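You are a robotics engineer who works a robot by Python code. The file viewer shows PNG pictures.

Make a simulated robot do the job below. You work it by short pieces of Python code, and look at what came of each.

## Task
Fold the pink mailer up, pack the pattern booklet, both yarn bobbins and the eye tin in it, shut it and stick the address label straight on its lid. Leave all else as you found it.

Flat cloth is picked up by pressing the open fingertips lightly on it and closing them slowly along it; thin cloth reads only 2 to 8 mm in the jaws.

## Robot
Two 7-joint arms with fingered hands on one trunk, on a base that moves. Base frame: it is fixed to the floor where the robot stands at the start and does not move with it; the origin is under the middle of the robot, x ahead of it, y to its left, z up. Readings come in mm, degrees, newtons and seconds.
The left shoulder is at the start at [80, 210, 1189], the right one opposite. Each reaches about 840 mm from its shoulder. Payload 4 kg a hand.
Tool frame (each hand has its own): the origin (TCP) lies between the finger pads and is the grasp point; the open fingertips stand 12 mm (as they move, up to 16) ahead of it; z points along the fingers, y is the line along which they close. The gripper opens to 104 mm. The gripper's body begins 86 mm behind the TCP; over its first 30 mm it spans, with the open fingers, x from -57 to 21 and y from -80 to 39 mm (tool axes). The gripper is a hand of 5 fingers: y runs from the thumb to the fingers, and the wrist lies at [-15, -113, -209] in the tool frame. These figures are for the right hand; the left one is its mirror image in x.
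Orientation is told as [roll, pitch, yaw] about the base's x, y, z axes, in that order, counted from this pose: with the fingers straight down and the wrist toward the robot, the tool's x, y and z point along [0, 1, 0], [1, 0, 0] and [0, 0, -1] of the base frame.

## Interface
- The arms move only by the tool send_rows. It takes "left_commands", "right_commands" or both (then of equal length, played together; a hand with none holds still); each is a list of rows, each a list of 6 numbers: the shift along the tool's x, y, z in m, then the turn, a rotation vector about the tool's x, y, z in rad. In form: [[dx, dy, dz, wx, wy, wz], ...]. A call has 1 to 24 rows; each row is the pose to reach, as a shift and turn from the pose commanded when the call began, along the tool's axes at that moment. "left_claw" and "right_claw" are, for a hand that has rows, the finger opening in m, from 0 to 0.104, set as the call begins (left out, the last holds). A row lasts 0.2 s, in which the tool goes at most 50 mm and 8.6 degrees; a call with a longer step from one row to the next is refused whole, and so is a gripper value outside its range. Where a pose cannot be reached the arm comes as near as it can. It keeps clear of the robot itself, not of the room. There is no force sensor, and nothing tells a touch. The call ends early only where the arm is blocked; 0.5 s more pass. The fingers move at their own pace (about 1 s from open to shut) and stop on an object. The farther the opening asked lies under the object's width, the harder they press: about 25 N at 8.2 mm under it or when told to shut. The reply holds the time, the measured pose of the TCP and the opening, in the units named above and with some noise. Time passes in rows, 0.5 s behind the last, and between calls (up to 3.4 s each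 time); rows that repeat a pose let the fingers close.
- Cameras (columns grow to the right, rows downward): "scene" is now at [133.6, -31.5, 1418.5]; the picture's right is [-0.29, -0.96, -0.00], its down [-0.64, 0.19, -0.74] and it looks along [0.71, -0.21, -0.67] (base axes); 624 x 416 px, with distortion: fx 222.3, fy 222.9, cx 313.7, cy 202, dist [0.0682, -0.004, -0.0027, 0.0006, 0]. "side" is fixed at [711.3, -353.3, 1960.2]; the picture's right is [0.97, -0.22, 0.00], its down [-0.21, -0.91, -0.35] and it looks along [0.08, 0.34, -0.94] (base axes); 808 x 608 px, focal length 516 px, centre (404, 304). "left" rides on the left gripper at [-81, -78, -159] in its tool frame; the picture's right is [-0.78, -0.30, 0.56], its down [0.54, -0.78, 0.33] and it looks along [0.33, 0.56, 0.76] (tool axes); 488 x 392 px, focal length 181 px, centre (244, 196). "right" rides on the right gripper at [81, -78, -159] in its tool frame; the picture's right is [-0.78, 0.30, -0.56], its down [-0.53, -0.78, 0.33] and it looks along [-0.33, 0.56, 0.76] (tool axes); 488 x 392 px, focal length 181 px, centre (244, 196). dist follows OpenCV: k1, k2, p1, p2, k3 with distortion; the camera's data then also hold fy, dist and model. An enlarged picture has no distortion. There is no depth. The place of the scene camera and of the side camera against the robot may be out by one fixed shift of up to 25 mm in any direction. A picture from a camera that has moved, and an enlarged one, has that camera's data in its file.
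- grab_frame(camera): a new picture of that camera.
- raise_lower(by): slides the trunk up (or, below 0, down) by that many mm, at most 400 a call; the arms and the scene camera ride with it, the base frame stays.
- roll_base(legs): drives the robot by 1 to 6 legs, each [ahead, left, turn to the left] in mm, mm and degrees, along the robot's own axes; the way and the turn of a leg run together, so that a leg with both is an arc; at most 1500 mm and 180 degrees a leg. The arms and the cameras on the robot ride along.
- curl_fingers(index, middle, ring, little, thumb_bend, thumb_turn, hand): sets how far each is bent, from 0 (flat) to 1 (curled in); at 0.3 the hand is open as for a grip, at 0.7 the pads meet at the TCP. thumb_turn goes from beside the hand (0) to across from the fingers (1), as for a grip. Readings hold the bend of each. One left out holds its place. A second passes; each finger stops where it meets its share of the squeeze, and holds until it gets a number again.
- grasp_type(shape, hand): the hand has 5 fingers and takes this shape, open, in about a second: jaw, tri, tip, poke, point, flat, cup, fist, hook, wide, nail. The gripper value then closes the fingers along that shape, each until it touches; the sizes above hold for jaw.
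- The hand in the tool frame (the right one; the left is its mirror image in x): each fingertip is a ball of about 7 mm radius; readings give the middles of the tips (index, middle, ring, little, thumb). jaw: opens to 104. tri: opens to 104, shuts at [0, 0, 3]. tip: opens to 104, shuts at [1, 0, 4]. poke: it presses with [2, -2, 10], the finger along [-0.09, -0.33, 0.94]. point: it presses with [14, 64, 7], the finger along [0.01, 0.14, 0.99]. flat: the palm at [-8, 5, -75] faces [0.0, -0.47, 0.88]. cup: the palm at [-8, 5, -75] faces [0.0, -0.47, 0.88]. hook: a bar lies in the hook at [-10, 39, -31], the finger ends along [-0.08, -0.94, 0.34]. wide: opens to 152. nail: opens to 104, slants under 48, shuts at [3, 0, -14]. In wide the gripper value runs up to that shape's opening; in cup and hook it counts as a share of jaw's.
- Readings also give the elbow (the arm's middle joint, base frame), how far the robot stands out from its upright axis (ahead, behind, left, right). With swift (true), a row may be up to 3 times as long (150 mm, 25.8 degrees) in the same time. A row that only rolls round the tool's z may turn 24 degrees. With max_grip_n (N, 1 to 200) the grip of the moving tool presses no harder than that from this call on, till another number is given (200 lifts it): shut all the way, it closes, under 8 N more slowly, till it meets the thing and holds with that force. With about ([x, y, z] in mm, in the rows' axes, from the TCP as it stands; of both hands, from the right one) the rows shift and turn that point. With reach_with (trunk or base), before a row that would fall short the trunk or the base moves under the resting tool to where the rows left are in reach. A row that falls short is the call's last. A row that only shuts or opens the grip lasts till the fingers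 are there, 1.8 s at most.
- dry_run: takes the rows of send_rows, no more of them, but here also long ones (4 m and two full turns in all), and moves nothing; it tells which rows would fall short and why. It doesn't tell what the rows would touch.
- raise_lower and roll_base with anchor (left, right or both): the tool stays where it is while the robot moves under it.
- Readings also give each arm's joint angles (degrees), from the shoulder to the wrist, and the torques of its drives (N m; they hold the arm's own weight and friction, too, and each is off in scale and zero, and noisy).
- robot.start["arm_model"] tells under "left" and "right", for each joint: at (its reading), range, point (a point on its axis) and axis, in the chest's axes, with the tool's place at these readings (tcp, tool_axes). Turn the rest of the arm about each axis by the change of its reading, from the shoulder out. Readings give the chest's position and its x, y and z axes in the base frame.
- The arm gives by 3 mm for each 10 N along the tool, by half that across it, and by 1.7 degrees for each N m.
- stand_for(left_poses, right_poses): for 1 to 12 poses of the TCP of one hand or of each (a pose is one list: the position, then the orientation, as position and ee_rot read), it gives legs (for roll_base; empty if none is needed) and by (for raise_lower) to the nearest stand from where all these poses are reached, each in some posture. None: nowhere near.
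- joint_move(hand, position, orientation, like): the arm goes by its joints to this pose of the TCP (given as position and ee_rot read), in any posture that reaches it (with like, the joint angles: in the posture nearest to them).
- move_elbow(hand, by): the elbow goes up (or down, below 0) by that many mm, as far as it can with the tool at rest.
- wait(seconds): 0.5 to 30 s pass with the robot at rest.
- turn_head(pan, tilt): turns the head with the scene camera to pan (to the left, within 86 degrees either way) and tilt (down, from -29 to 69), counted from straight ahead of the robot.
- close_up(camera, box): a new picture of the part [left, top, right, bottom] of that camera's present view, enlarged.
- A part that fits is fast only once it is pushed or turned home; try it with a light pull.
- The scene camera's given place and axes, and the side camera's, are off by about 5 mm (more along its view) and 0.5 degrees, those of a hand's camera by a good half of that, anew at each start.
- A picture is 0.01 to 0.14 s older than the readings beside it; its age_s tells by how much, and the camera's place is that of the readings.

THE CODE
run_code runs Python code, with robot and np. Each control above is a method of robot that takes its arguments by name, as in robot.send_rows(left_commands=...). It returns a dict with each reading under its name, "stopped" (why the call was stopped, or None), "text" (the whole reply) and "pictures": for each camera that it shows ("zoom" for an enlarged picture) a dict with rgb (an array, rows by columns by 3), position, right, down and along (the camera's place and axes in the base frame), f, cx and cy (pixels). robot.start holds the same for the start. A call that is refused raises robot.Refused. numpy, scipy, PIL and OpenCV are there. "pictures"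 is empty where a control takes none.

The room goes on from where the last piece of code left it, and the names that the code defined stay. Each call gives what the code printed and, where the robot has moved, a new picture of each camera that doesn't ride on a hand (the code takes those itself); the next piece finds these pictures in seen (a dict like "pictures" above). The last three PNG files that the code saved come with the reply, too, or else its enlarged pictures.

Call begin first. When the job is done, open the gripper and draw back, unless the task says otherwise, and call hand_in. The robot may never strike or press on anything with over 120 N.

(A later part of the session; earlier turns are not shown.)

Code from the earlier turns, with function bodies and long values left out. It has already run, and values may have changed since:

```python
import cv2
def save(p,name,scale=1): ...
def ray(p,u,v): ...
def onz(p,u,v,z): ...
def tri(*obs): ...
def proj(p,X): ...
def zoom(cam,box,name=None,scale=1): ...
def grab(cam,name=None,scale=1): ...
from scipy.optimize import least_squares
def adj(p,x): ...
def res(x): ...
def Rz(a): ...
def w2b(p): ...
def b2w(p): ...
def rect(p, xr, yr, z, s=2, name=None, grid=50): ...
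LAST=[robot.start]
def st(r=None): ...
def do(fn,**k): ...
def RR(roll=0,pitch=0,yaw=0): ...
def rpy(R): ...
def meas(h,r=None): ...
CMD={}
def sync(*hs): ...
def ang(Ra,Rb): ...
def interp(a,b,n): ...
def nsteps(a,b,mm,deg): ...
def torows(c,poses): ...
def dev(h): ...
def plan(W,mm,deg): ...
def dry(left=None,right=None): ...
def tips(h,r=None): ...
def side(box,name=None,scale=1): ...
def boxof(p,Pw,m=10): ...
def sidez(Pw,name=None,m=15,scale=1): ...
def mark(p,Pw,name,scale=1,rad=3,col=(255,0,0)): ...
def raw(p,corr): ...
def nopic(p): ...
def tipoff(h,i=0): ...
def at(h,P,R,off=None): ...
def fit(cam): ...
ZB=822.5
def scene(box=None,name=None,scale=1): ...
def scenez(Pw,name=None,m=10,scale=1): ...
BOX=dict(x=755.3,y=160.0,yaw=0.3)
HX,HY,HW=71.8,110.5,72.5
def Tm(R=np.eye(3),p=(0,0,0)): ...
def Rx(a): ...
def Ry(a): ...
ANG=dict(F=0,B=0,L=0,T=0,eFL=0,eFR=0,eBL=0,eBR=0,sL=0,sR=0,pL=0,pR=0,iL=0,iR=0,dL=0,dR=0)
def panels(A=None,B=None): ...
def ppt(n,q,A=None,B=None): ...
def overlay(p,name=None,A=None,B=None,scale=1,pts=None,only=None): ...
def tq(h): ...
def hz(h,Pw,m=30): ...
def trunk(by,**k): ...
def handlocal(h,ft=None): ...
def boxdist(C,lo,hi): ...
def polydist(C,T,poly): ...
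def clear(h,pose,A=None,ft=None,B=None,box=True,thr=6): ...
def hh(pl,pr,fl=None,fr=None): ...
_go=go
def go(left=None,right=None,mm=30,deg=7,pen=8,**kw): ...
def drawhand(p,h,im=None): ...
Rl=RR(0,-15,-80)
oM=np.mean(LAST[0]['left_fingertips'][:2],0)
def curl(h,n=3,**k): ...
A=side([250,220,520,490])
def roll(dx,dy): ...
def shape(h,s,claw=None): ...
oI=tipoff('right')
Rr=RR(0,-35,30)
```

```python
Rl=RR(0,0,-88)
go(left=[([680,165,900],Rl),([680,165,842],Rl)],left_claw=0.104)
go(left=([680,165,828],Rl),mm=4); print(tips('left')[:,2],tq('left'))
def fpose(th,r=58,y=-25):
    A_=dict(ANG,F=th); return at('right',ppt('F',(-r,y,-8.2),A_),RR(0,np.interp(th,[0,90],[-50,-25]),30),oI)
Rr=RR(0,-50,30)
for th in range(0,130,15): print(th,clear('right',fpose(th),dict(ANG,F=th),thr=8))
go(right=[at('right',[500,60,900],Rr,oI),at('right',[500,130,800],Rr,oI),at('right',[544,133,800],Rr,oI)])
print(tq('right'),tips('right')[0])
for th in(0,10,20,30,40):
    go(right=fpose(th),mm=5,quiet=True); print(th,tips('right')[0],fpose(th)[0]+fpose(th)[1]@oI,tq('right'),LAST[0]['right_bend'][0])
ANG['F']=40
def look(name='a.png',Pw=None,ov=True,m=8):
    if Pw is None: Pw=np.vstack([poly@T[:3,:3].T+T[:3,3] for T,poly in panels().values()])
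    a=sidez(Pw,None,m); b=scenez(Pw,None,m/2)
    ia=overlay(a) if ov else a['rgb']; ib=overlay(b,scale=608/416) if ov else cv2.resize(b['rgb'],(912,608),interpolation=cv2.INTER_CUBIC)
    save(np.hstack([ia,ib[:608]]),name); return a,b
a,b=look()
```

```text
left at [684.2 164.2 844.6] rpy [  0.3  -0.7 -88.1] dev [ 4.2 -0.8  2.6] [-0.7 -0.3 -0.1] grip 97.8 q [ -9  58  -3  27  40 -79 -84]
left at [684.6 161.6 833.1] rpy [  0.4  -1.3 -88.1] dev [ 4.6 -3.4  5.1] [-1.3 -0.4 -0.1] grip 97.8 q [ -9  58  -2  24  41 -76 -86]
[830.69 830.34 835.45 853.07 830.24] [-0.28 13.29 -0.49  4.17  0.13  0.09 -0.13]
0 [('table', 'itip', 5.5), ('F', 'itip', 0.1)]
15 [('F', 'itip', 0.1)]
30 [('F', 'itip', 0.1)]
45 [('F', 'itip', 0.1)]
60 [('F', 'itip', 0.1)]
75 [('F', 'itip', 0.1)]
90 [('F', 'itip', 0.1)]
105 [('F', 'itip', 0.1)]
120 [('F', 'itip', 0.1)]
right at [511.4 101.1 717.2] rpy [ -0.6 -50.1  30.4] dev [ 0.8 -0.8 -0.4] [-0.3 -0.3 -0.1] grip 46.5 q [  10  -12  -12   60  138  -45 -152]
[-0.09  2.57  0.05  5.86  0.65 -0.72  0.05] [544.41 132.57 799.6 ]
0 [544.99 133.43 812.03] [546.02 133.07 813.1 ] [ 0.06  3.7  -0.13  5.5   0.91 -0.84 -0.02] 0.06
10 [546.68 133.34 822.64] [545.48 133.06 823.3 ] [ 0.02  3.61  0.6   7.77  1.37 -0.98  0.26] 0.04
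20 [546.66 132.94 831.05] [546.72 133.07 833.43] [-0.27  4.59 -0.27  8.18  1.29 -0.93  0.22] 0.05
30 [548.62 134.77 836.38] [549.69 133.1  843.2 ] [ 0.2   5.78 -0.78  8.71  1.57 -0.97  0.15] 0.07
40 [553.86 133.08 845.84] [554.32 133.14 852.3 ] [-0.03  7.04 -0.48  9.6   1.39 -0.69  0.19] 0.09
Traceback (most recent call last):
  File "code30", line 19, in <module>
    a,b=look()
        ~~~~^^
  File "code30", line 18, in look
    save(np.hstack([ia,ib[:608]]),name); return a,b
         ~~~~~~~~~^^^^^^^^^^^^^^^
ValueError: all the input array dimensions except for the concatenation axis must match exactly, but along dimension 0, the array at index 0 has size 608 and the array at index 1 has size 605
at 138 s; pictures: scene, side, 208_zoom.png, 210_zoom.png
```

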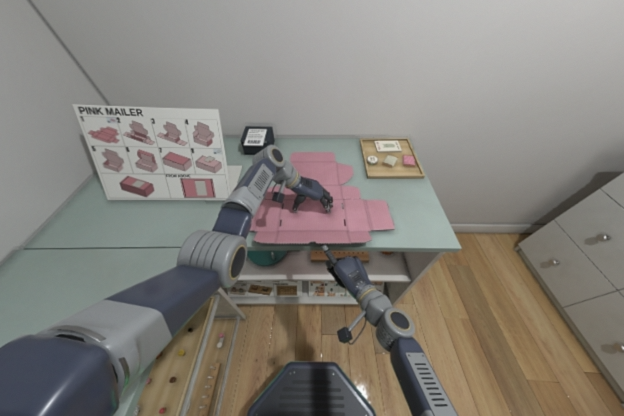

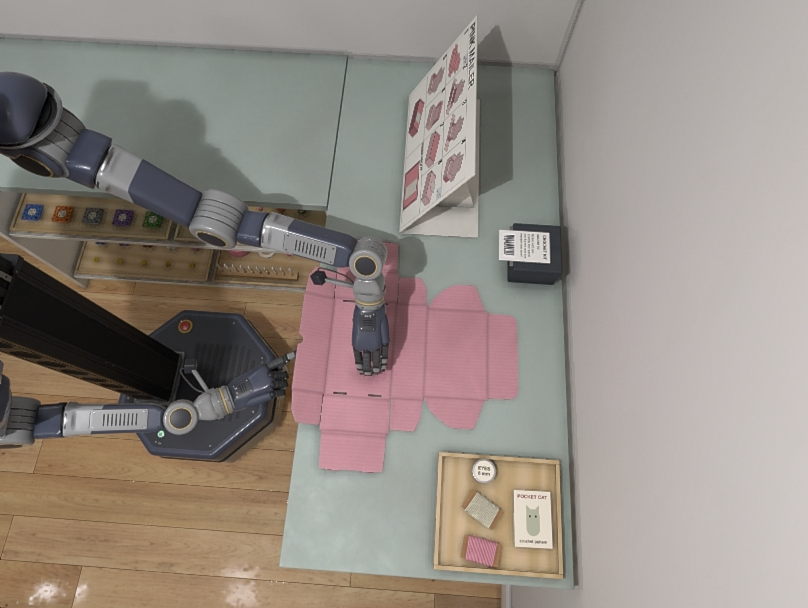

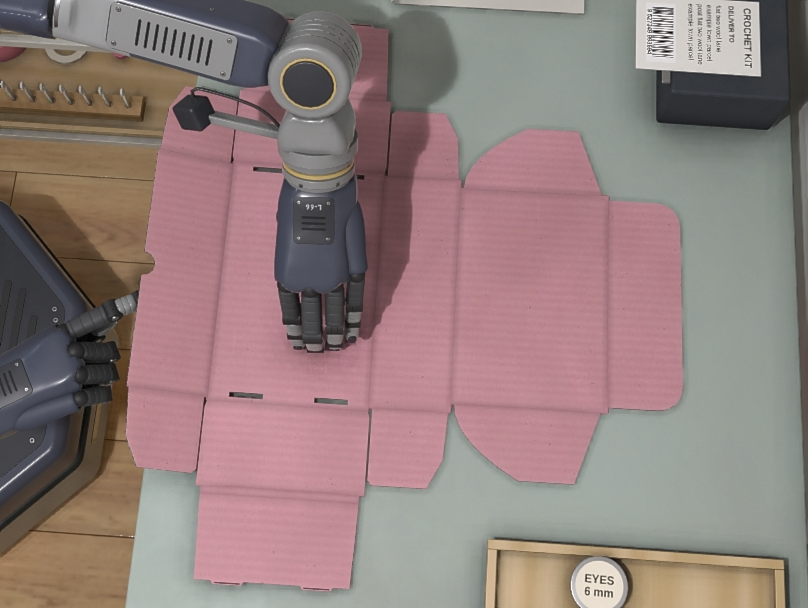

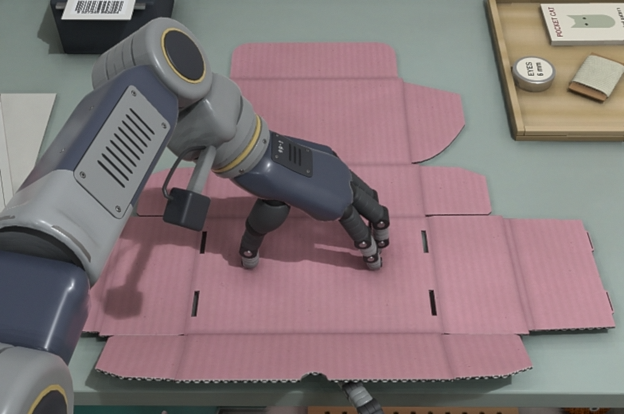

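```python
def look(name='a.png',Pw=None,ov=True,m=8):
    if Pw is None: Pw=np.vstack([poly@T[:3,:3].T+T[:3,3] for T,poly in panels().values()])
    a=sidez(Pw,None,m); b=scenez(Pw,None,m/2); s=a['rgb'].shape[0]/b['rgb'].shape[0]
    ia=overlay(a) if ov else a['rgb']; ib=overlay(b,scale=s,only=None if ov else ['none'])
    n=min(len(ia),len(ib)); save(np.hstack([ia[:n],ib[:n]]),name); LK[:]=[a,b,s,ia.shape[1]]; return a,b
LK=[]
go(right=[fpose(20),fpose(0),at('right',[544,133,803],Rr,oI)],mm=8,quiet=True)
ANG['F']=0
look('a.png')
go(left=[([680,165,845],Rl),([640,165,845],Rl)],quiet=True)
go(left=([640,165,821],Rl),mm=4); print(tips('left'),tq('left'),LAST[0]['left_bend'])
for th in(0,10,20,30,40,50,60):
    go(right=fpose(th),mm=5,quiet=True); print(th,tips('right')[0],fpose(th)[0]+fpose(th)[1]@oI,tq('right'),LAST[0]['right_bend'][0],tips('left')[0])
ANG['F']=55
look('b.png')
```

```text
Traceback (most recent call last):
  File "code31", line 12, in <module>
    go(left=([640,165,821],Rl),mm=4); print(tips('left'),tq('left'),LAST[0]['left_bend'])
    ~~^^^^^^^^^^^^^^^^^^^^^^^^^^^^^^
  File "code25", line 52, in go
    if bad and not (k<2 and len(out[h])>2): raise RuntimeError(f'precheck {h} row {k} {ps[0]} {bad}')
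                                            ^^^^^^^^^^^^^^^^^^^^^^^^^^^^^^^^^^^^^^^^^^^^^^^^^^^^^^^^^
RuntimeError: precheck left row 5 [640. 165. 821.] [('table', 'itip', -9.2)]
at 144 s; pictures: scene, side, a.png
```

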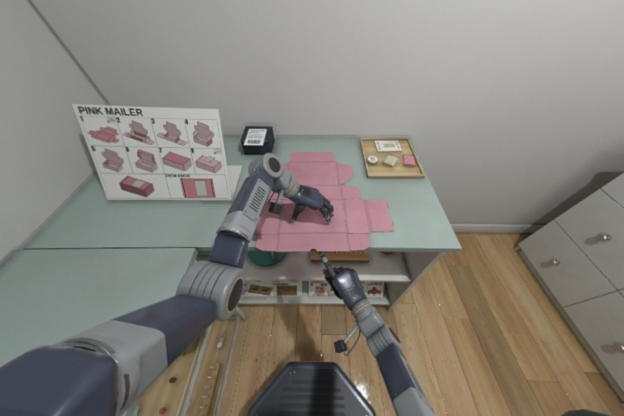

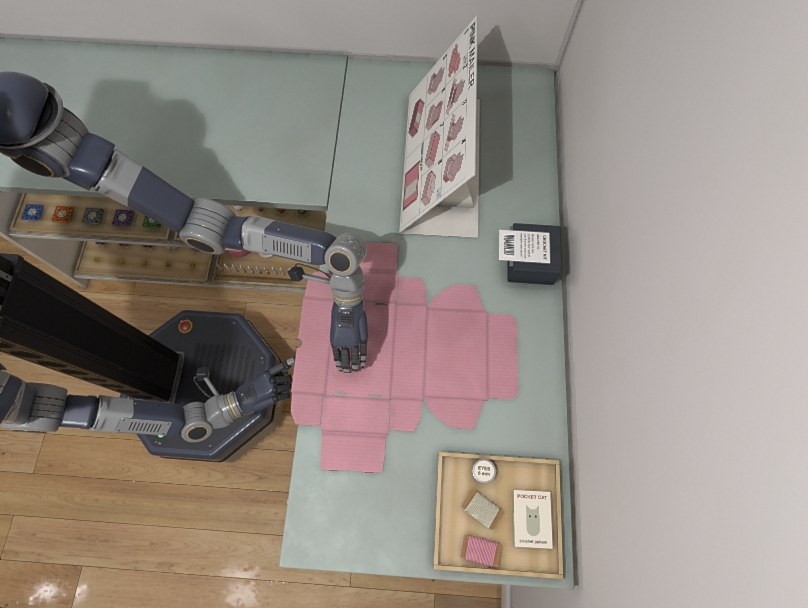

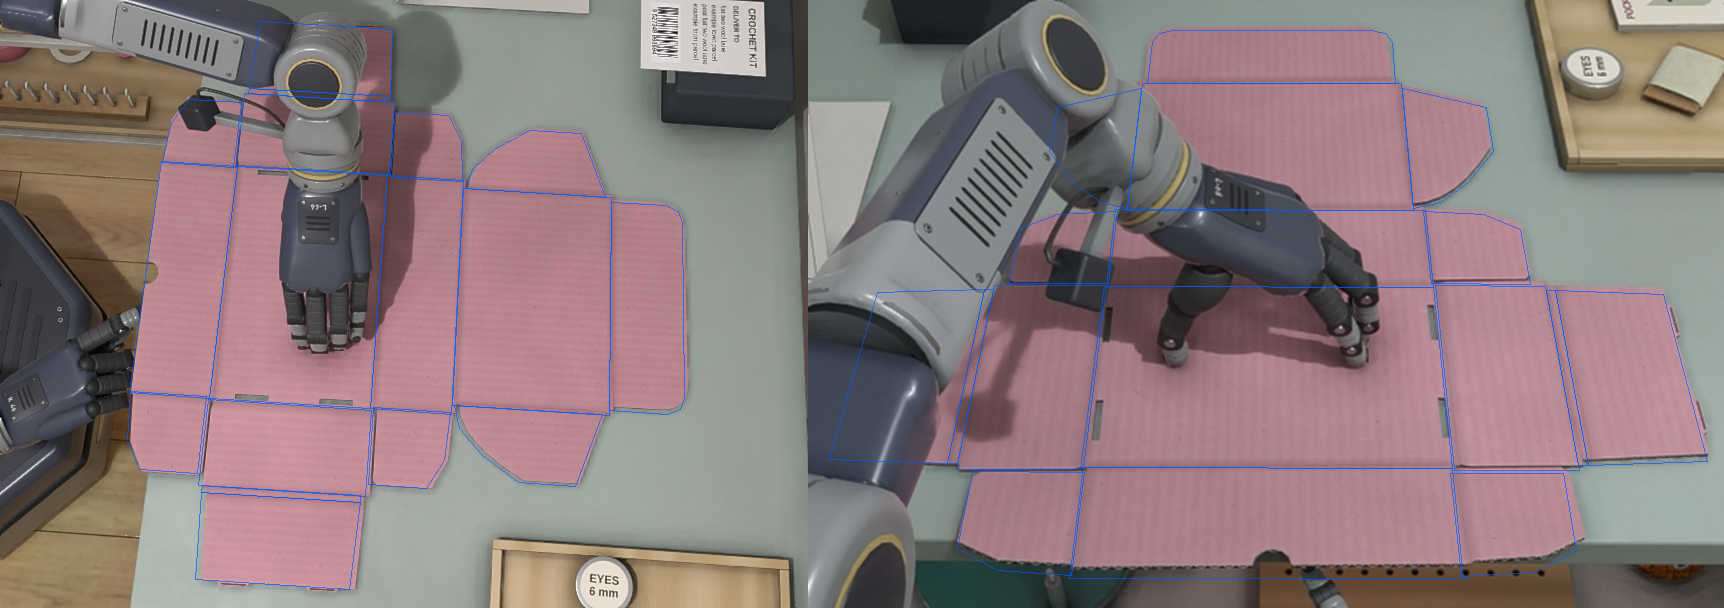

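```python
BOX.update(x=677,y=159.2,yaw=0.7)
go(left=([640,165,821],Rl),mm=4,pen=12); print(tips('left'),tq('left'),LAST[0]['left_bend'])
for th in(0,10,20,30,40,50,60):
    go(right=fpose(th),mm=5,quiet=True); print(th,tips('right')[0],fpose(th)[0]+fpose(th)[1]@oI,tq('right'),LAST[0]['right_bend'][0],tips('left')[0])
ANG['F']=52
a,b=look('b.png')
```

```text
left at [644.8 162.3 831.4] rpy [  0.7  -1.8 -88.2] dev [ 4.8 -2.7 10.4] [-1.8 -0.8 -0.2] grip 100.0 q [ -9  47  -3  44  40 -82 -80]
[[640.51 103.37 829.47]
 [656.27 104.59 830.54]
 [673.77 103.46 834.41]
 [689.62 108.02 852.09]
 [641.7  223.59 828.46]] [ 0.05  6.21 -1.45  0.71 -1.38  0.47 -0.24] [0.31, 0.31, 0.3, 0.31, 0.28, 0.97]
0 [548.39 132.33 813.84] [547.52 132.62 813.1 ] [ 0.    3.48  0.01  5.74  0.59 -0.78  0.1 ] 0.06 [638.61 104.84 831.06]
10 [547.   131.16 818.5 ] [546.97 132.61 823.3 ] [ 0.34  2.58 -0.34  6.22  0.89 -0.7  -0.04] 0.08 [639.09 104.6  830.57]
20 [548.3  130.36 829.17] [548.21 132.62 833.43] [ 0.16  4.59 -0.53  7.98  1.34 -0.99  0.16] 0.05 [639.44 104.46 830.57]
30 [550.11 132.15 837.09] [551.19 132.66 843.2 ] [ 0.24  5.14 -1.11  8.17  1.27 -0.9   0.07] 0.09 [639.51 104.58 830.97]
40 [554.14 131.72 841.35] [555.81 132.72 852.3 ] [ 0.72  6.62  0.56  9.02  1.48 -0.25  0.18] 0.11 [640.72 102.73 829.54]
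50 [561.78 131.37 851.37] [561.95 132.79 860.46] [ 0.09  8.27  0.9  10.57  1.66  0.28  0.33] 0.1 [641.64 102.77 830.86]
60 [567.83 133.47 868.53] [569.41 132.88 867.43] [1.42 6.76 1.77 8.79 1.16 1.04 0.32] 0.05 [641.41 102.18 830.35]
at 155 s; pictures: scene, side, b.png
```

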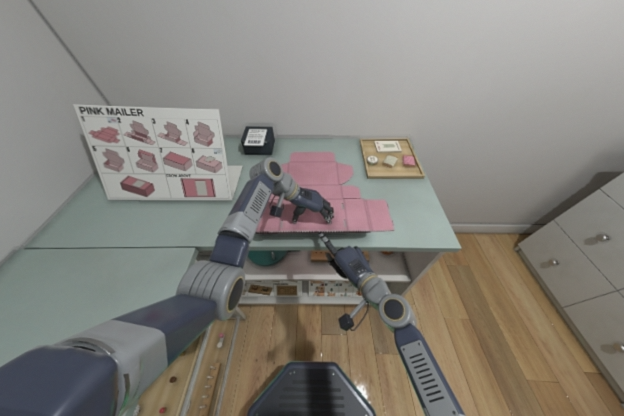

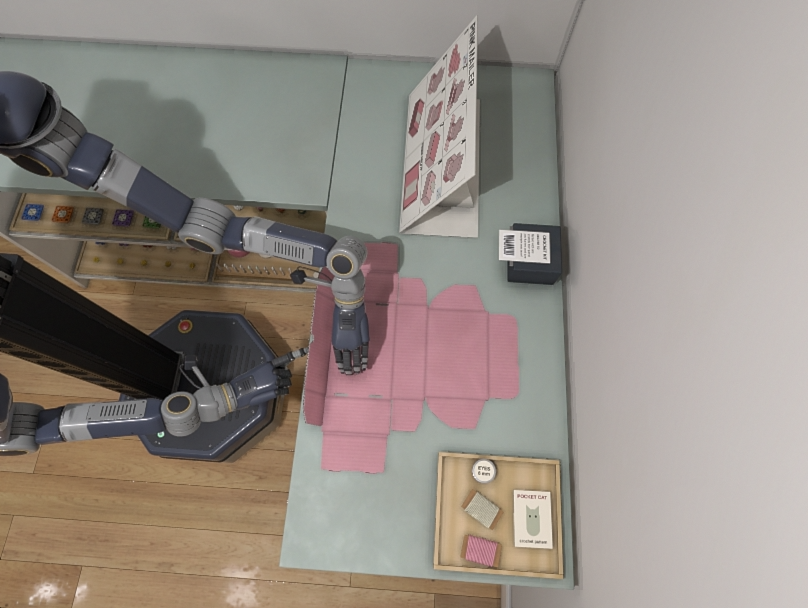

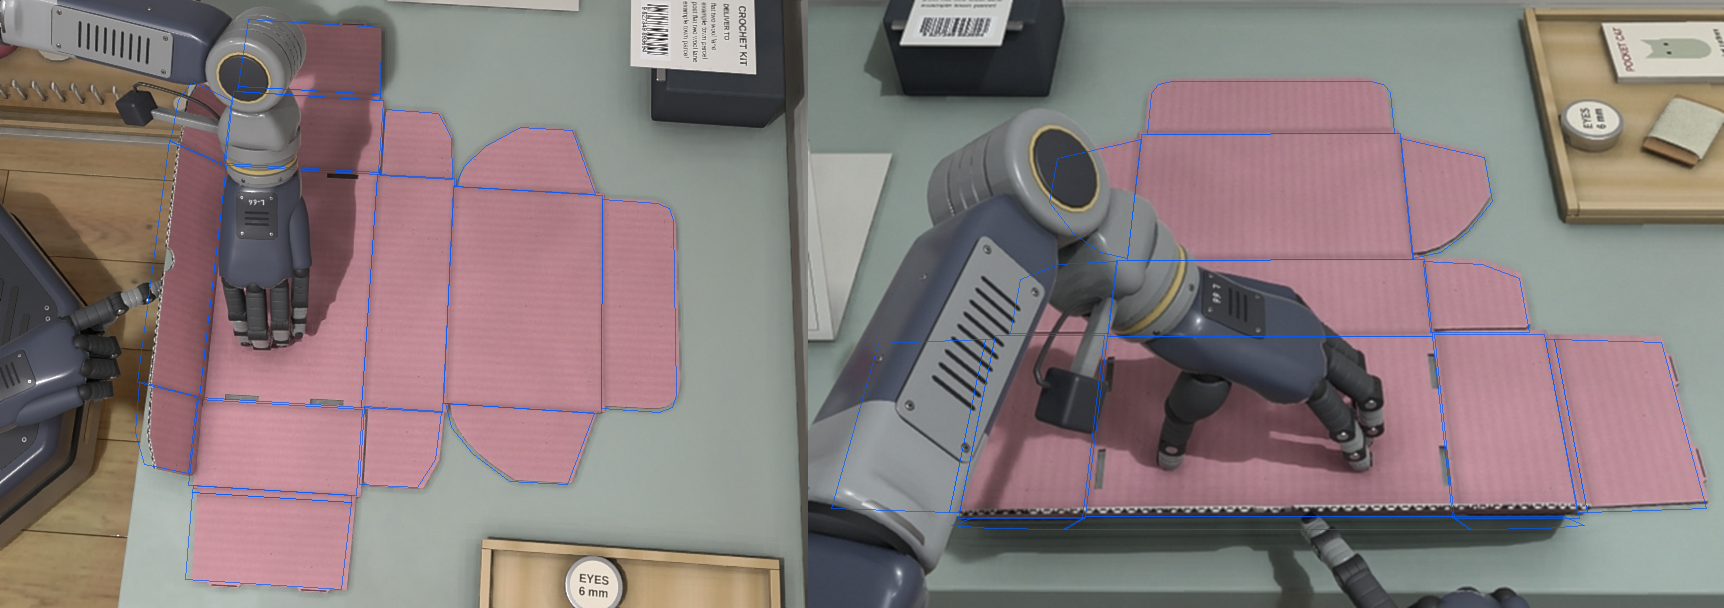

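```python
for th in(70,80,92):
    go(right=fpose(th),mm=4,quiet=True); print(th,tips('right')[0],fpose(th)[0]+fpose(th)[1]@oI,tq('right'),LAST[0]['right_bend'][0],tips('left')[0])
ANG['F']=90
a,b=look('a.png')
go(right=[fpose(75),fpose(60),fpose(45)],mm=6,quiet=True); print(tq('right'))
ANG['F']=70
a,b=look('b.png')
```

```text
70 [578.27 133.3  872.72] [577.97 132.99 873.  ] [1.63 7.07 1.87 8.82 0.98 1.1  0.39] 0.04 [640.95 102.66 830.55]
80 [585.09 135.11 877.32] [587.37 133.1  876.99] [1.04 7.36 1.3  8.28 0.92 1.12 0.27] 0.03 [640.8  102.5  830.74]
92 [597.4  133.49 880.21] [599.34 133.25 879.55] [0.67 6.41 0.94 6.09 0.3  0.86 0.23] 0.06 [641.06 102.65 830.74]
[ 0.    2.39  0.46  6.63  0.59 -0.16  0.03]
at 165 s; pictures: scene, side, a.png, b.png
```

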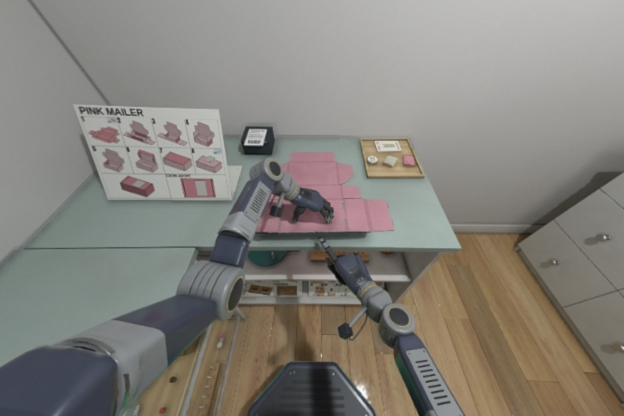

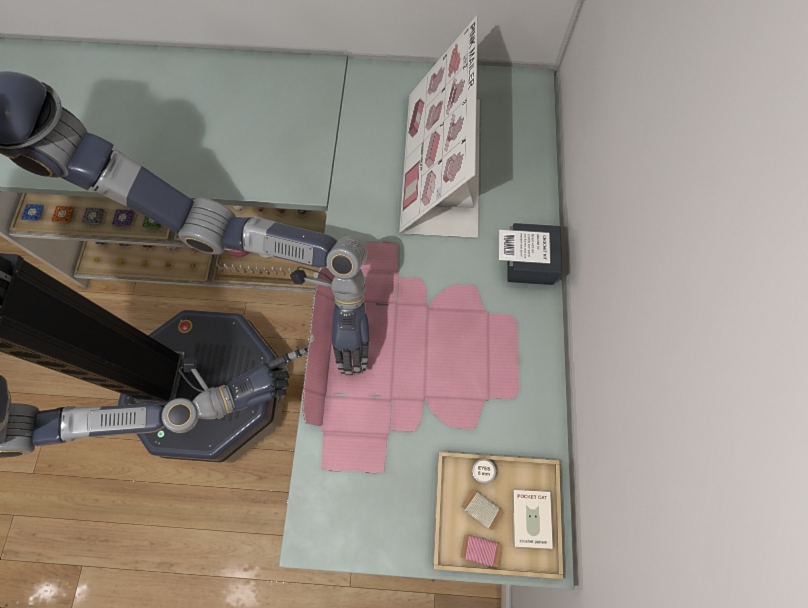

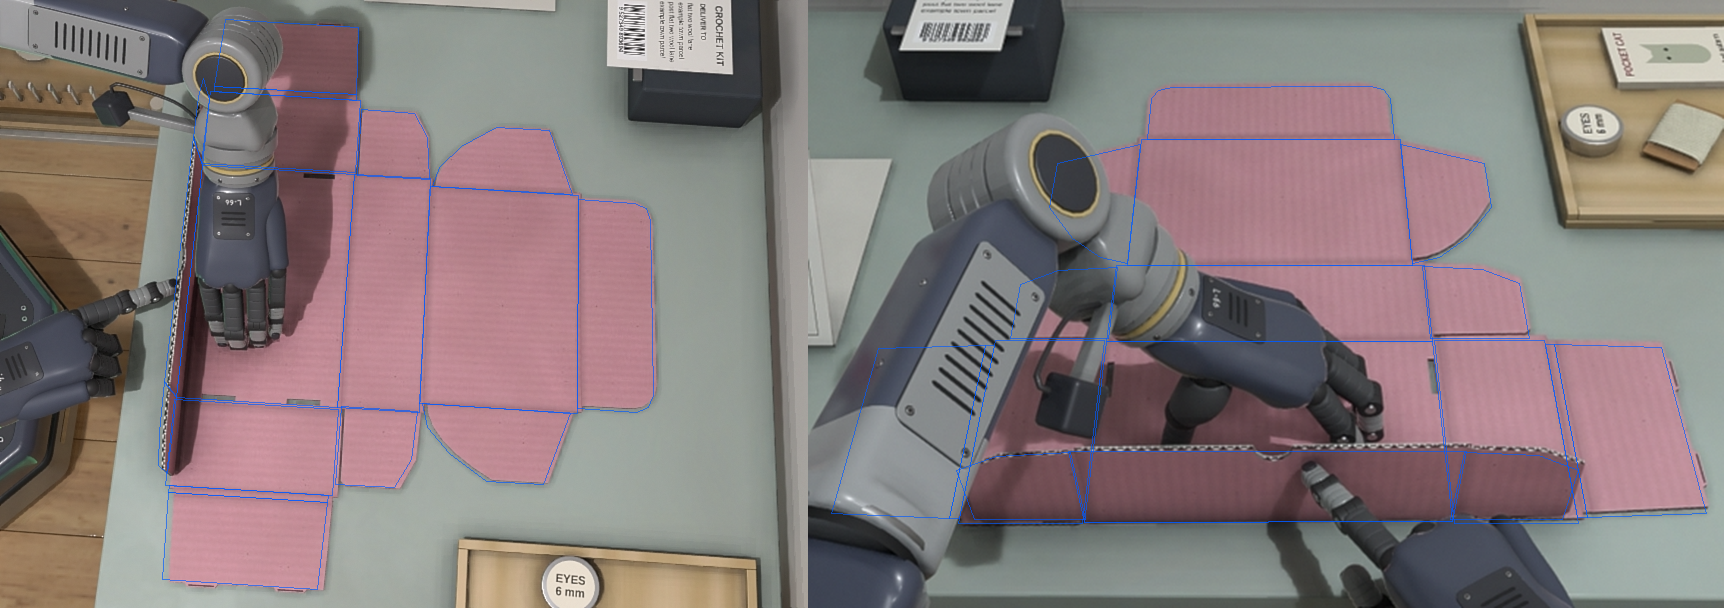

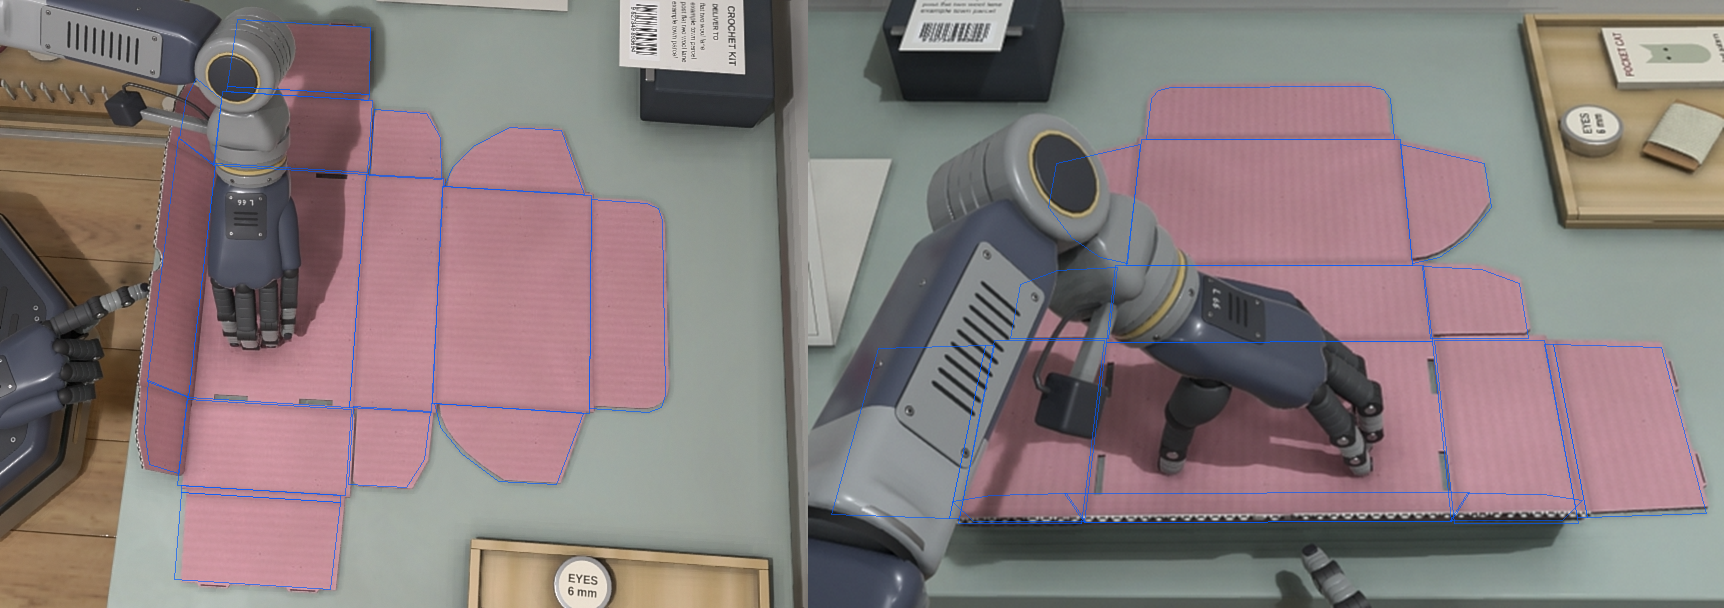

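```python
go(left=[([640,165,845],Rl),([692,165,845],Rl)],quiet=True)
go(left=([692,165,822],Rl),mm=4,pen=12)
def fpose(th,r=58,y=-25):
    A_=dict(ANG,F=th); return at('right',ppt('F',(-r,y,-8.2),A_),RR(0,np.interp(th,[0,90,130],[-50,-25,-10]),30),oI)
print(clear('left',CMD['left'],dict(ANG,F=130),thr=15),clear('right',fpose(130),dict(ANG,F=130),thr=10),hh(CMD['left'],fpose(130)))
go(right=[fpose(t) for t in(60,75,90)],mm=6,quiet=True)
for th in(100,110,120,128):
    go(right=fpose(th),mm=4,quiet=True); print(th,tips('right')[0],fpose(th)[0]+fpose(th)[1]@oI,tq('right'),LAST[0]['right_bend'][0],tips('left')[0])
ANG['F']=128
a,b=look('a.png')
go(right=[fpose(t) for t in(115,100,85,70)],mm=6,quiet=True); print(tq('right'))
ANG['F']=90
a,b=look('b.png')
```

```text
left at [697.6 161.3 831.1] rpy [  0.6  -1.7 -88.4] dev [ 5.6 -3.7  9.1] [-1.7 -0.7 -0.4] grip 100.6 q [ -9  64  -1  13  41 -72 -90]
[('table', 'itip', -8.2), ('base', 'ttip', -6.7), ('B', 'ltip', 14.5)] [('F', 'itip', 0.5)] ('i1', 'itip', 35.5)
100 [609.99 132.8  883.53] [607.51 133.35 879.84] [-0.06  8.17 -0.22  7.73  0.97  1.04  0.18] 0.0 [694.99 103.36 829.68]
110 [618.53 139.46 888.24] [617.64 133.47 878.61] [-0.27  8.39  0.1   6.97  0.62  0.78  0.18] 0.0 [695.37 103.13 829.67]
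120 [627.12 139.85 886.9 ] [627.41 133.59 875.63] [0.43 8.5  0.29 5.66 0.24 0.66 0.16] 0.0 [695.24 102.87 829.77]
128 [634.57 141.29 882.31] [634.76 133.68 872.05] [-0.23  8.03  0.34  5.7   0.19  0.57  0.14] 0.0 [694.75 101.05 830.07]
[0.59 3.92 0.38 6.96 0.52 0.59 0.1 ]
at 180 s; pictures: scene, side, a.png, b.png
```

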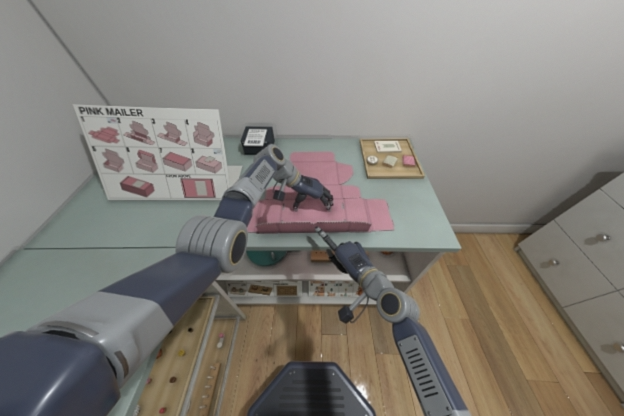

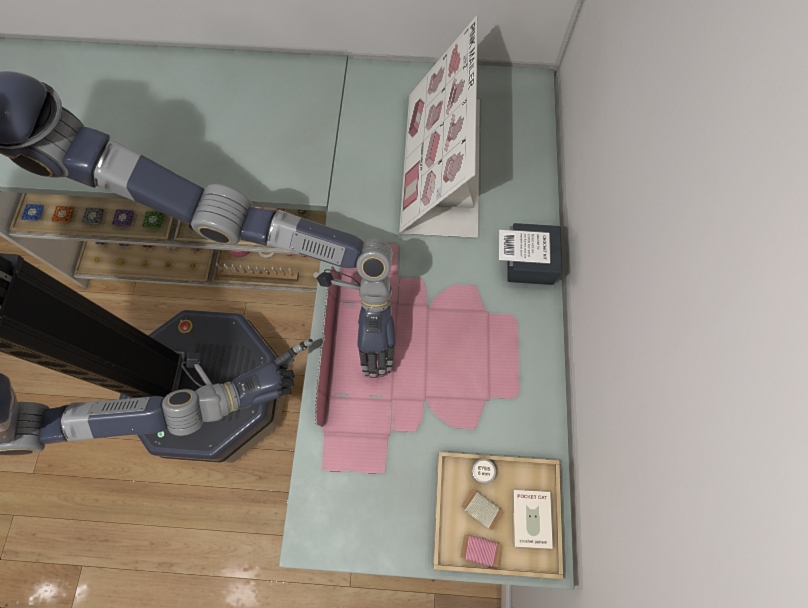

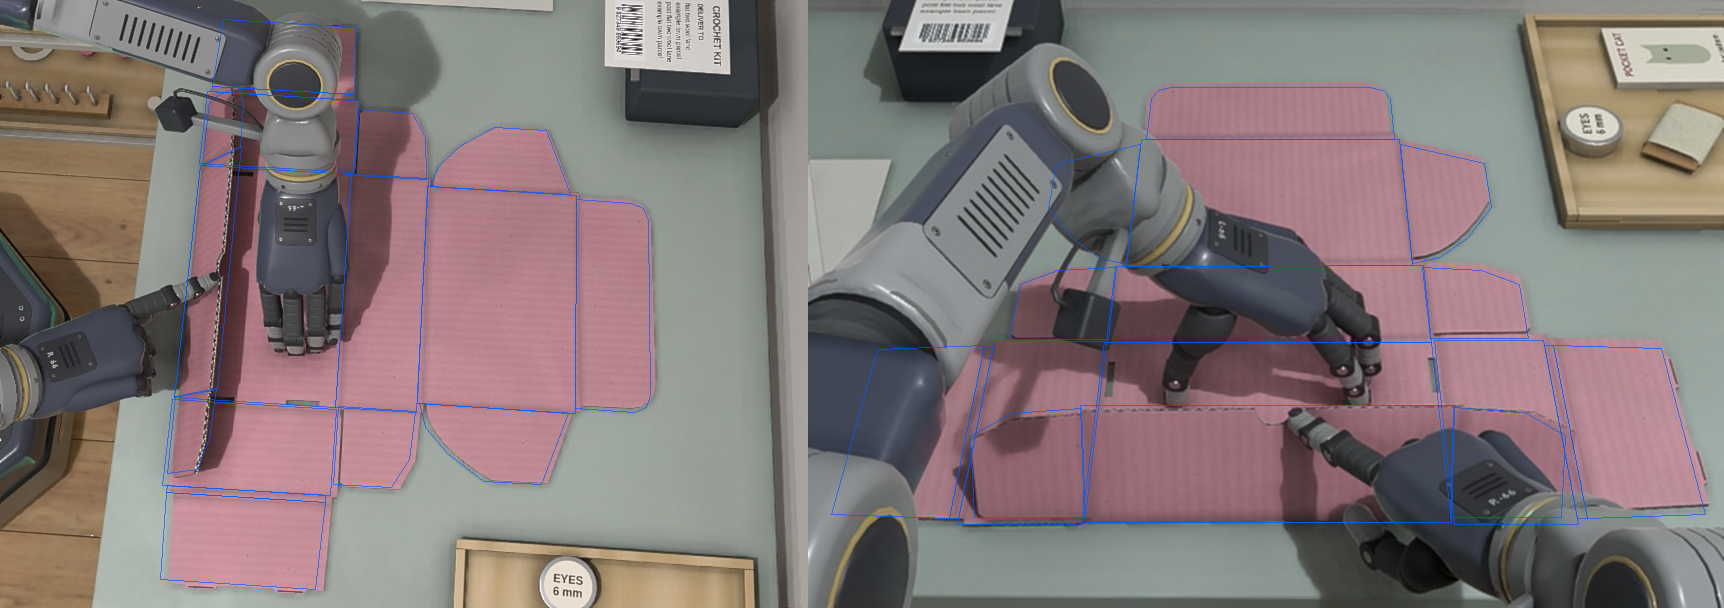

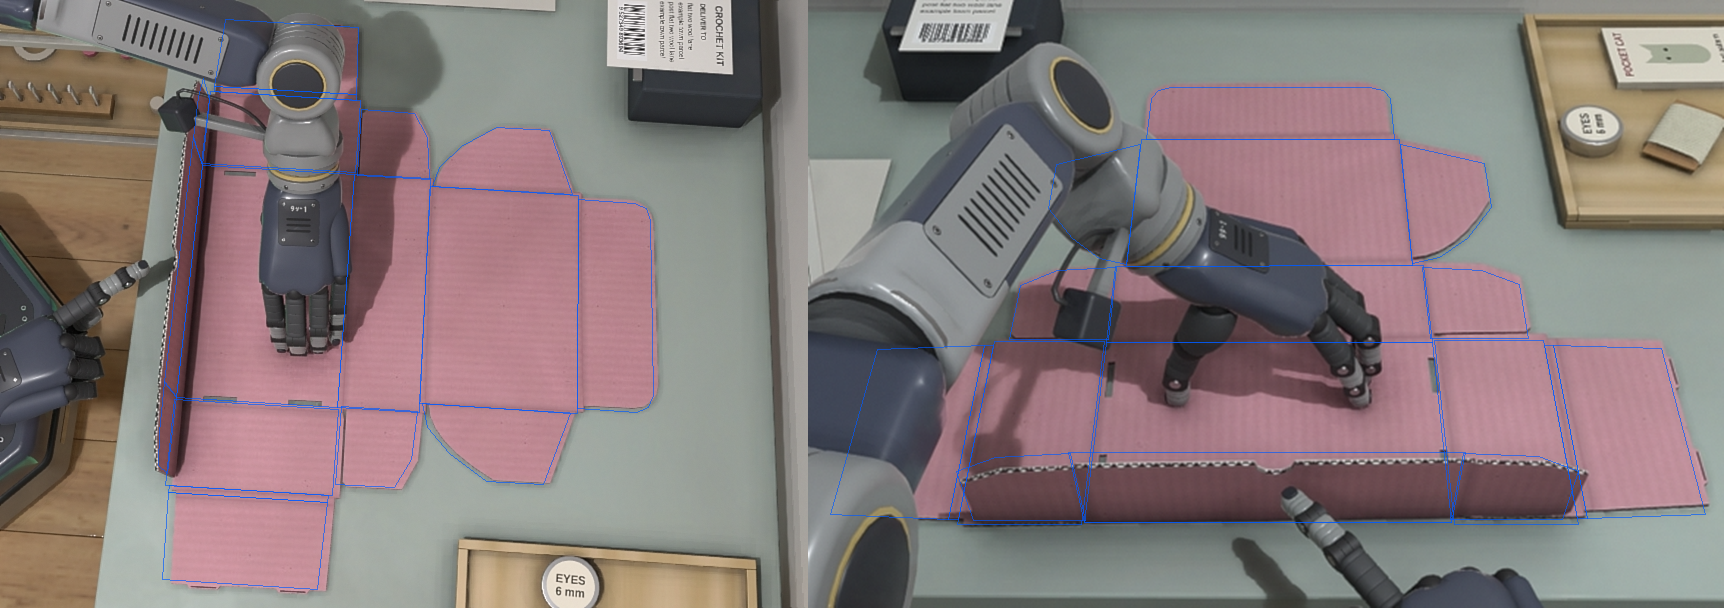

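```python
def fitbox(picks,free,apply=True):
    # picks: (pic,uv,panel,ptA[,ptB])
    def unpack(x):
        A_=dict(ANG);B_=dict(BOX)
        for k,v in zip(free,x): (B_ if k in BOX else A_)[k]=v
        return A_,B_
    def res(x):
        A_,B_=unpack(x);PP=panels(A_,B_);r=[]
        for pk in picks:
            p,uv,n=pk[:3];T=PP[n][0];Q=np.array([[*q,0][:3] for q in pk[3:]],float)@T[:3,:3].T+T[:3,3];u=proj(p,w2b(Q))
            s=np.linalg.norm(w2b(Q[0])-p['position'])/p['f']
            if len(Q)==1: r+=list((u[0]-uv)*s)
            else:
                d=u[1]-u[0];d/=np.linalg.norm(d);e=np.array(uv)-u[0];r.append((d[0]*e[1]-d[1]*e[0])*s)
        return np.array(r)
    s=least_squares(res,[BOX[k] if k in BOX else ANG[k] for k in free]);print(dict(zip(free,np.round(s.x,1).tolist())),'res mm',np.round(s.fun,1))
    if apply: A_,B_=unpack(s.x);ANG.update(A_);BOX.update(B_)
def pk(u,v,*a,lk=None):
    A_,B_,s,w=lk or LK
    return (A_,np.array([u,v],float),*a) if u<w else (B_,np.array([u-w,v])/s,*a)
SL={'LF':(-37.8,106.6,1.1),'LB':(37.8,106.6,1.1),'RF':(-37.8,-106.6,1.1),'RB':(37.8,-106.6,1.1)}
Ftop=('F',(-HW,-100),(-HW,100))
fitbox([pk(219,398.5,'base',SL['RF']),pk(304,403,'base',SL['RB']),pk(240,173,'base',SL['LF']),pk(1111,379,'base',SL['LB']),pk(1434,375,'base',SL['RB']),pk(1200,462,*Ftop),pk(1350,461,*Ftop),pk(168,330,*Ftop)],['x','y','yaw','F'])
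b0=dict(BOX);BOX['x']=677
go(right=[fpose(t) for t in(85,100,115,128)],mm=5,quiet=True); print(tips('right')[0],tq('right'))
for i in range(3): do('wait',seconds=10); print(tips('right')[0],tq('right'))
go(right=[fpose(t) for t in(115,100,85,70)],mm=6,quiet=True); print(tq('right'))
BOX.update(b0)
a,b=look('b.png',np.vstack([ppt('base',(x_,y_,z_)) for x_ in(-80,80) for y_ in(-180,180) for z_ in(0,70)]))
```

```text
{'x': 679.9, 'y': 156.9, 'yaw': 1.4, 'F': 84.0} res mm [ 0.1  0.5  0.2  0.2 -0.3  0.5 -0.5 -0.3 -0.8  0.2 -1.  -1.3  2. ]
[633.78 149.71 892.31] [0.33 8.97 0.41 6.26 0.72 0.58 0.08]
[633.59 149.65 892.21] [0.06 8.5  0.34 6.04 0.58 0.67 0.03]
[633.53 149.84 892.31] [0.24 8.78 0.53 6.   0.59 0.59 0.02]
[633.65 149.78 892.21] [0.2  8.7  0.25 6.59 0.57 0.63 0.04]
[-0.24  3.08  0.21  6.57  0.71  0.57 -0.01]
at 218 s; pictures: scene, side, b.png
```

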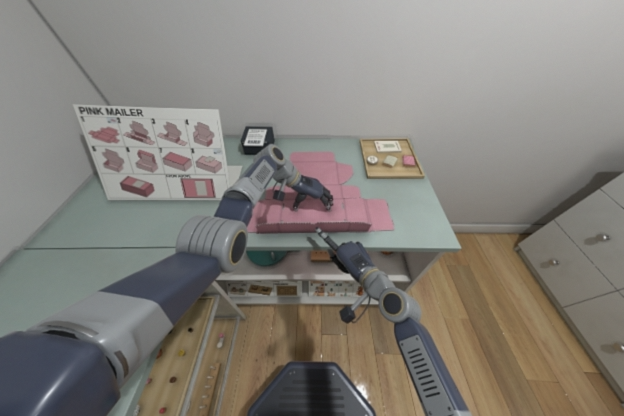

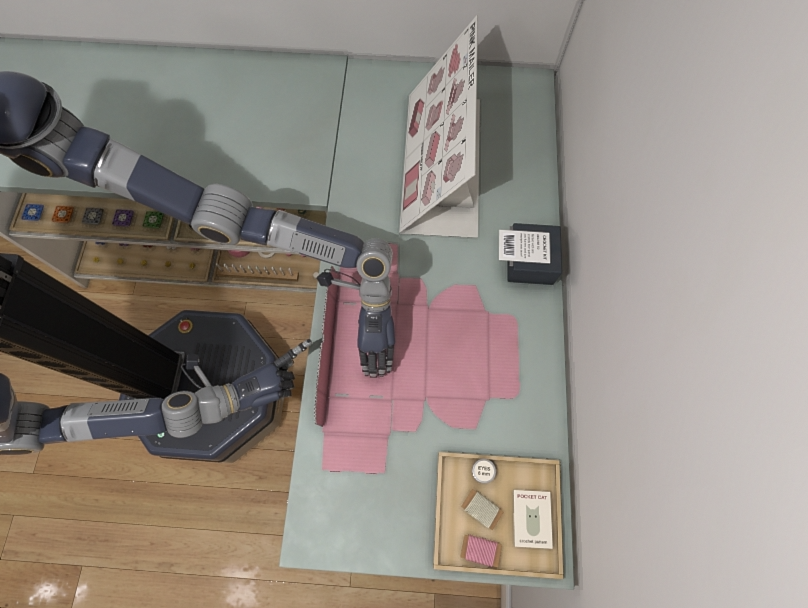

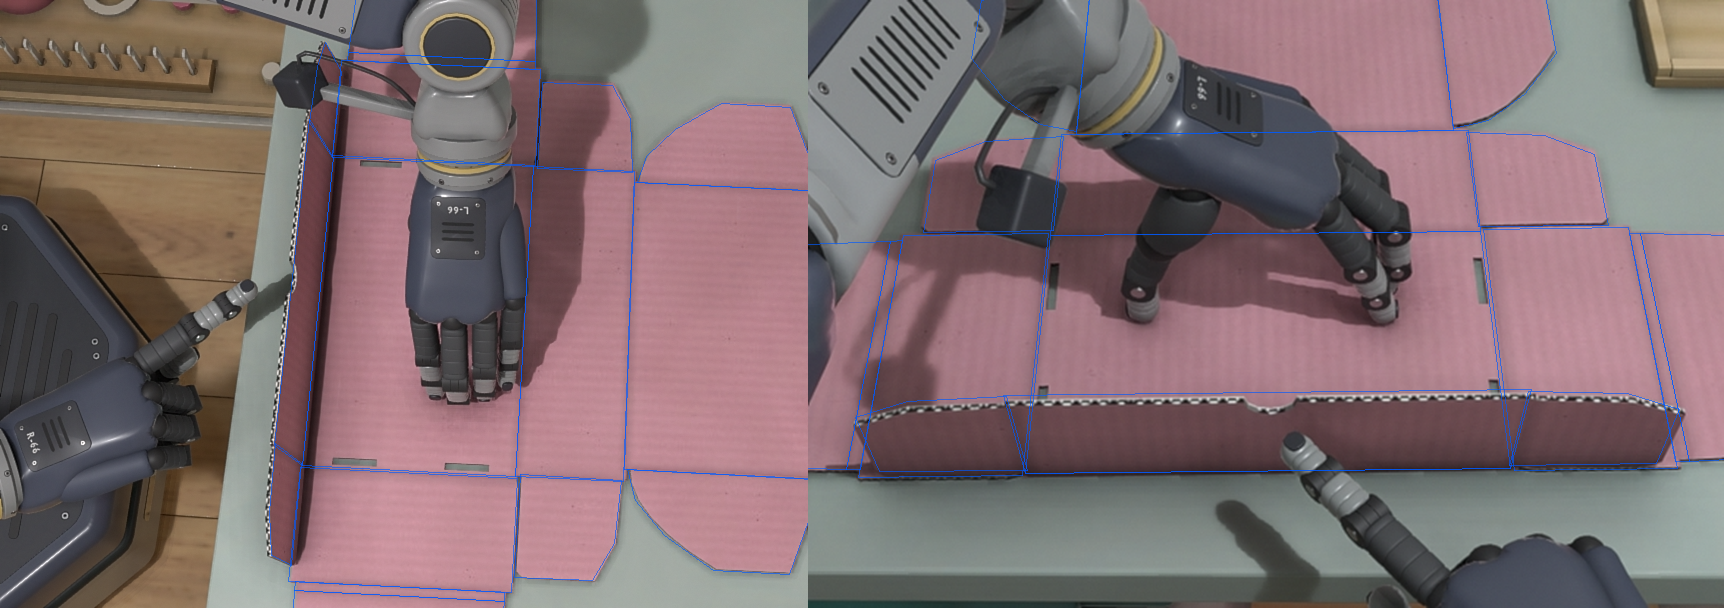

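```python
go(right=at('right',[540,130,890],RR(0,-35,20),oI),quiet=True)
curl('right',index=0.3,middle=0.3,ring=0.3)
o3=np.mean(LAST[0]['right_fingertips'][:3],0)
def fpose(th,r=56,y=-28):
    A_=dict(ANG,F=th); return at('right',ppt('F',(-r,y,-8.2),A_),RR(0,np.interp(th,[80,130],[-58,-40]),3),o3)
for th in(70,90,110,132): print(th,clear('right',fpose(th),dict(ANG,F=th),thr=8),hh(CMD['left'],fpose(th)))
dry(right=[fpose(65),fpose(132)])
```

```text
right [[5.7, 58.6, 3.0], [-11.2, 52.3, 1.6], [-27.5, 41.4, -2.2], [-37.0, -9.5, -67.4], [18.4, 29.8, -27.0]] [0.31, 0.36, 0.44, 1.0, 1.0, 0.57]
70 [('F', 'itip', -7.0)] ('palm', 'itip', 82.5)
90 [('F', 'itip', -5.8)] ('palm', 'itip', 62.7)
110 [('F', 'itip', -4.5)] ('palm', 'itip', 44.3)
132 [('F', 'itip', -2.8)] ('i1', 'itip', 27.3)
every row is in reach
right fingertips at the last pose, as now bent (base frame): [[661.0, -51.0, 872.0], [652.0, -66.0, 870.0], [638.0, -79.0, 866.0], [556.0, -69.0, 882.0], [625.0, -30.0, 877.0]]
at 225 s; pictures: scene, side
```

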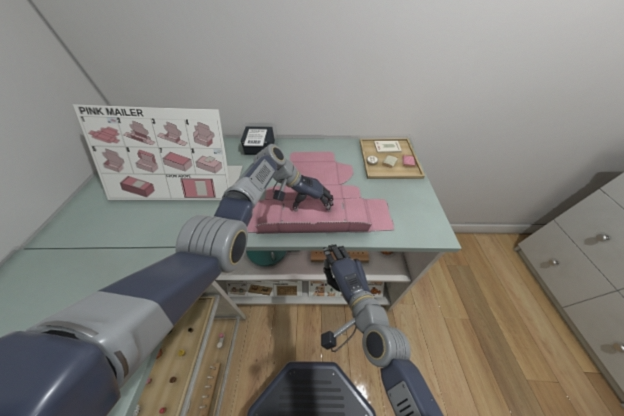

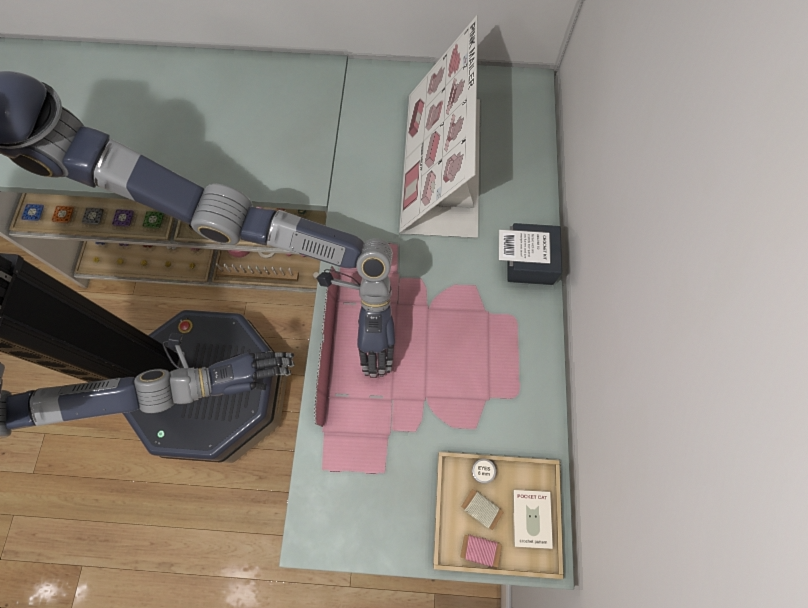

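```python
curl('right',index=0.3,middle=0.3,ring=0.3,little=0.35)
o3=np.mean(LAST[0]['right_fingertips'][:2],0)
def fpose(th,r=56,y=-28):
    A_=dict(ANG,F=th); return at('right',ppt('F',(-r,y,-8.2),A_),RR(0,np.interp(th,[80,130],[-58,-30]),0),o3)
for th in(70,90,110,132): print(th,clear('right',fpose(th),dict(ANG,F=th),thr=8),hh(CMD['left'],fpose(th)))
go(right=fpose(65),mm=15)
for th in(90,110,120,130):
    go(right=fpose(th),mm=4,deg=4,quiet=True); print(th,tips('right')[:2],fpose(th)[0]+fpose(th)[1]@o3,tq('right'),LAST[0]['right_bend'][:3])
ANG['F']=130
BX=lambda m=180,z=70: np.vstack([ppt('base',(x_,y_,z_)) for x_ in(-80,80) for y_ in(-m,m) for z_ in(0,z)])
look('a.png',BX())
go(right=[fpose(t) for t in(115,100,85,70)],mm=6,quiet=True); print(tq('right'))
ANG['F']=90
a,b=look('b.png',BX())
```

```text
right [[5.7, 58.6, 3.0], [-10.6, 59.4, 3.4], [-28.2, 59.3, -0.6], [-39.8, 19.7, -18.6], [18.4, 29.8, -27.0]] [0.31, 0.3, 0.3, 0.65, 1.0, 0.61]
70 [('F', 'mtip', -0.2)] ('i1', 'mtip', 88.7)
90 [('F', 'mtip', -0.1)] ('i1', 'mtip', 70.1)
110 [('F', 'mtip', -0.1)] ('i1', 'mtip', 50.5)
132 [('F', 'mtip', -0.1)] ('i1', 'mtip', 30.5)
right at [545.3 128.8 820.6] rpy [ -1.  -58.    0.7] dev [ 1.6 -0.1  0.4] [-0.5 -0.  -0.1] grip 27.5 q [ 14 -12 -46  73  44  46 -48]
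90 [[600.95 133.47 876.34]
 [599.68 117.14 873.27]] [600.6  126.99 877.3 ] [-0.12  2.02 -0.15  6.59 -0.98  0.43  0.12] [0.3, 0.33, 0.3]
110 [[621.54 134.19 879.2 ]
 [615.8  114.22 871.52]] [620.24 127.46 876.73] [-0.09  0.69 -0.65  6.23 -0.76 -0.08  0.06] [0.3, 0.37, 0.3]
120 [[629.01 133.76 875.33]
 [633.21 117.87 878.79]] [629.69 127.69 873.9 ] [ 0.62  0.61 -0.68  6.57 -0.78 -0.5   0.03] [0.3, 0.27, 0.3]
130 [[639.37 135.49 871.83]
 [631.41 116.53 865.63]] [638.5  127.89 869.47] [ 0.24 -1.55 -0.13  6.11 -0.77 -0.59  0.07] [0.3, 0.38, 0.3]
[ 0.19  2.41 -0.73  6.14 -0.91  0.64 -0.01]
at 242 s; pictures: scene, side, a.png, b.png
```

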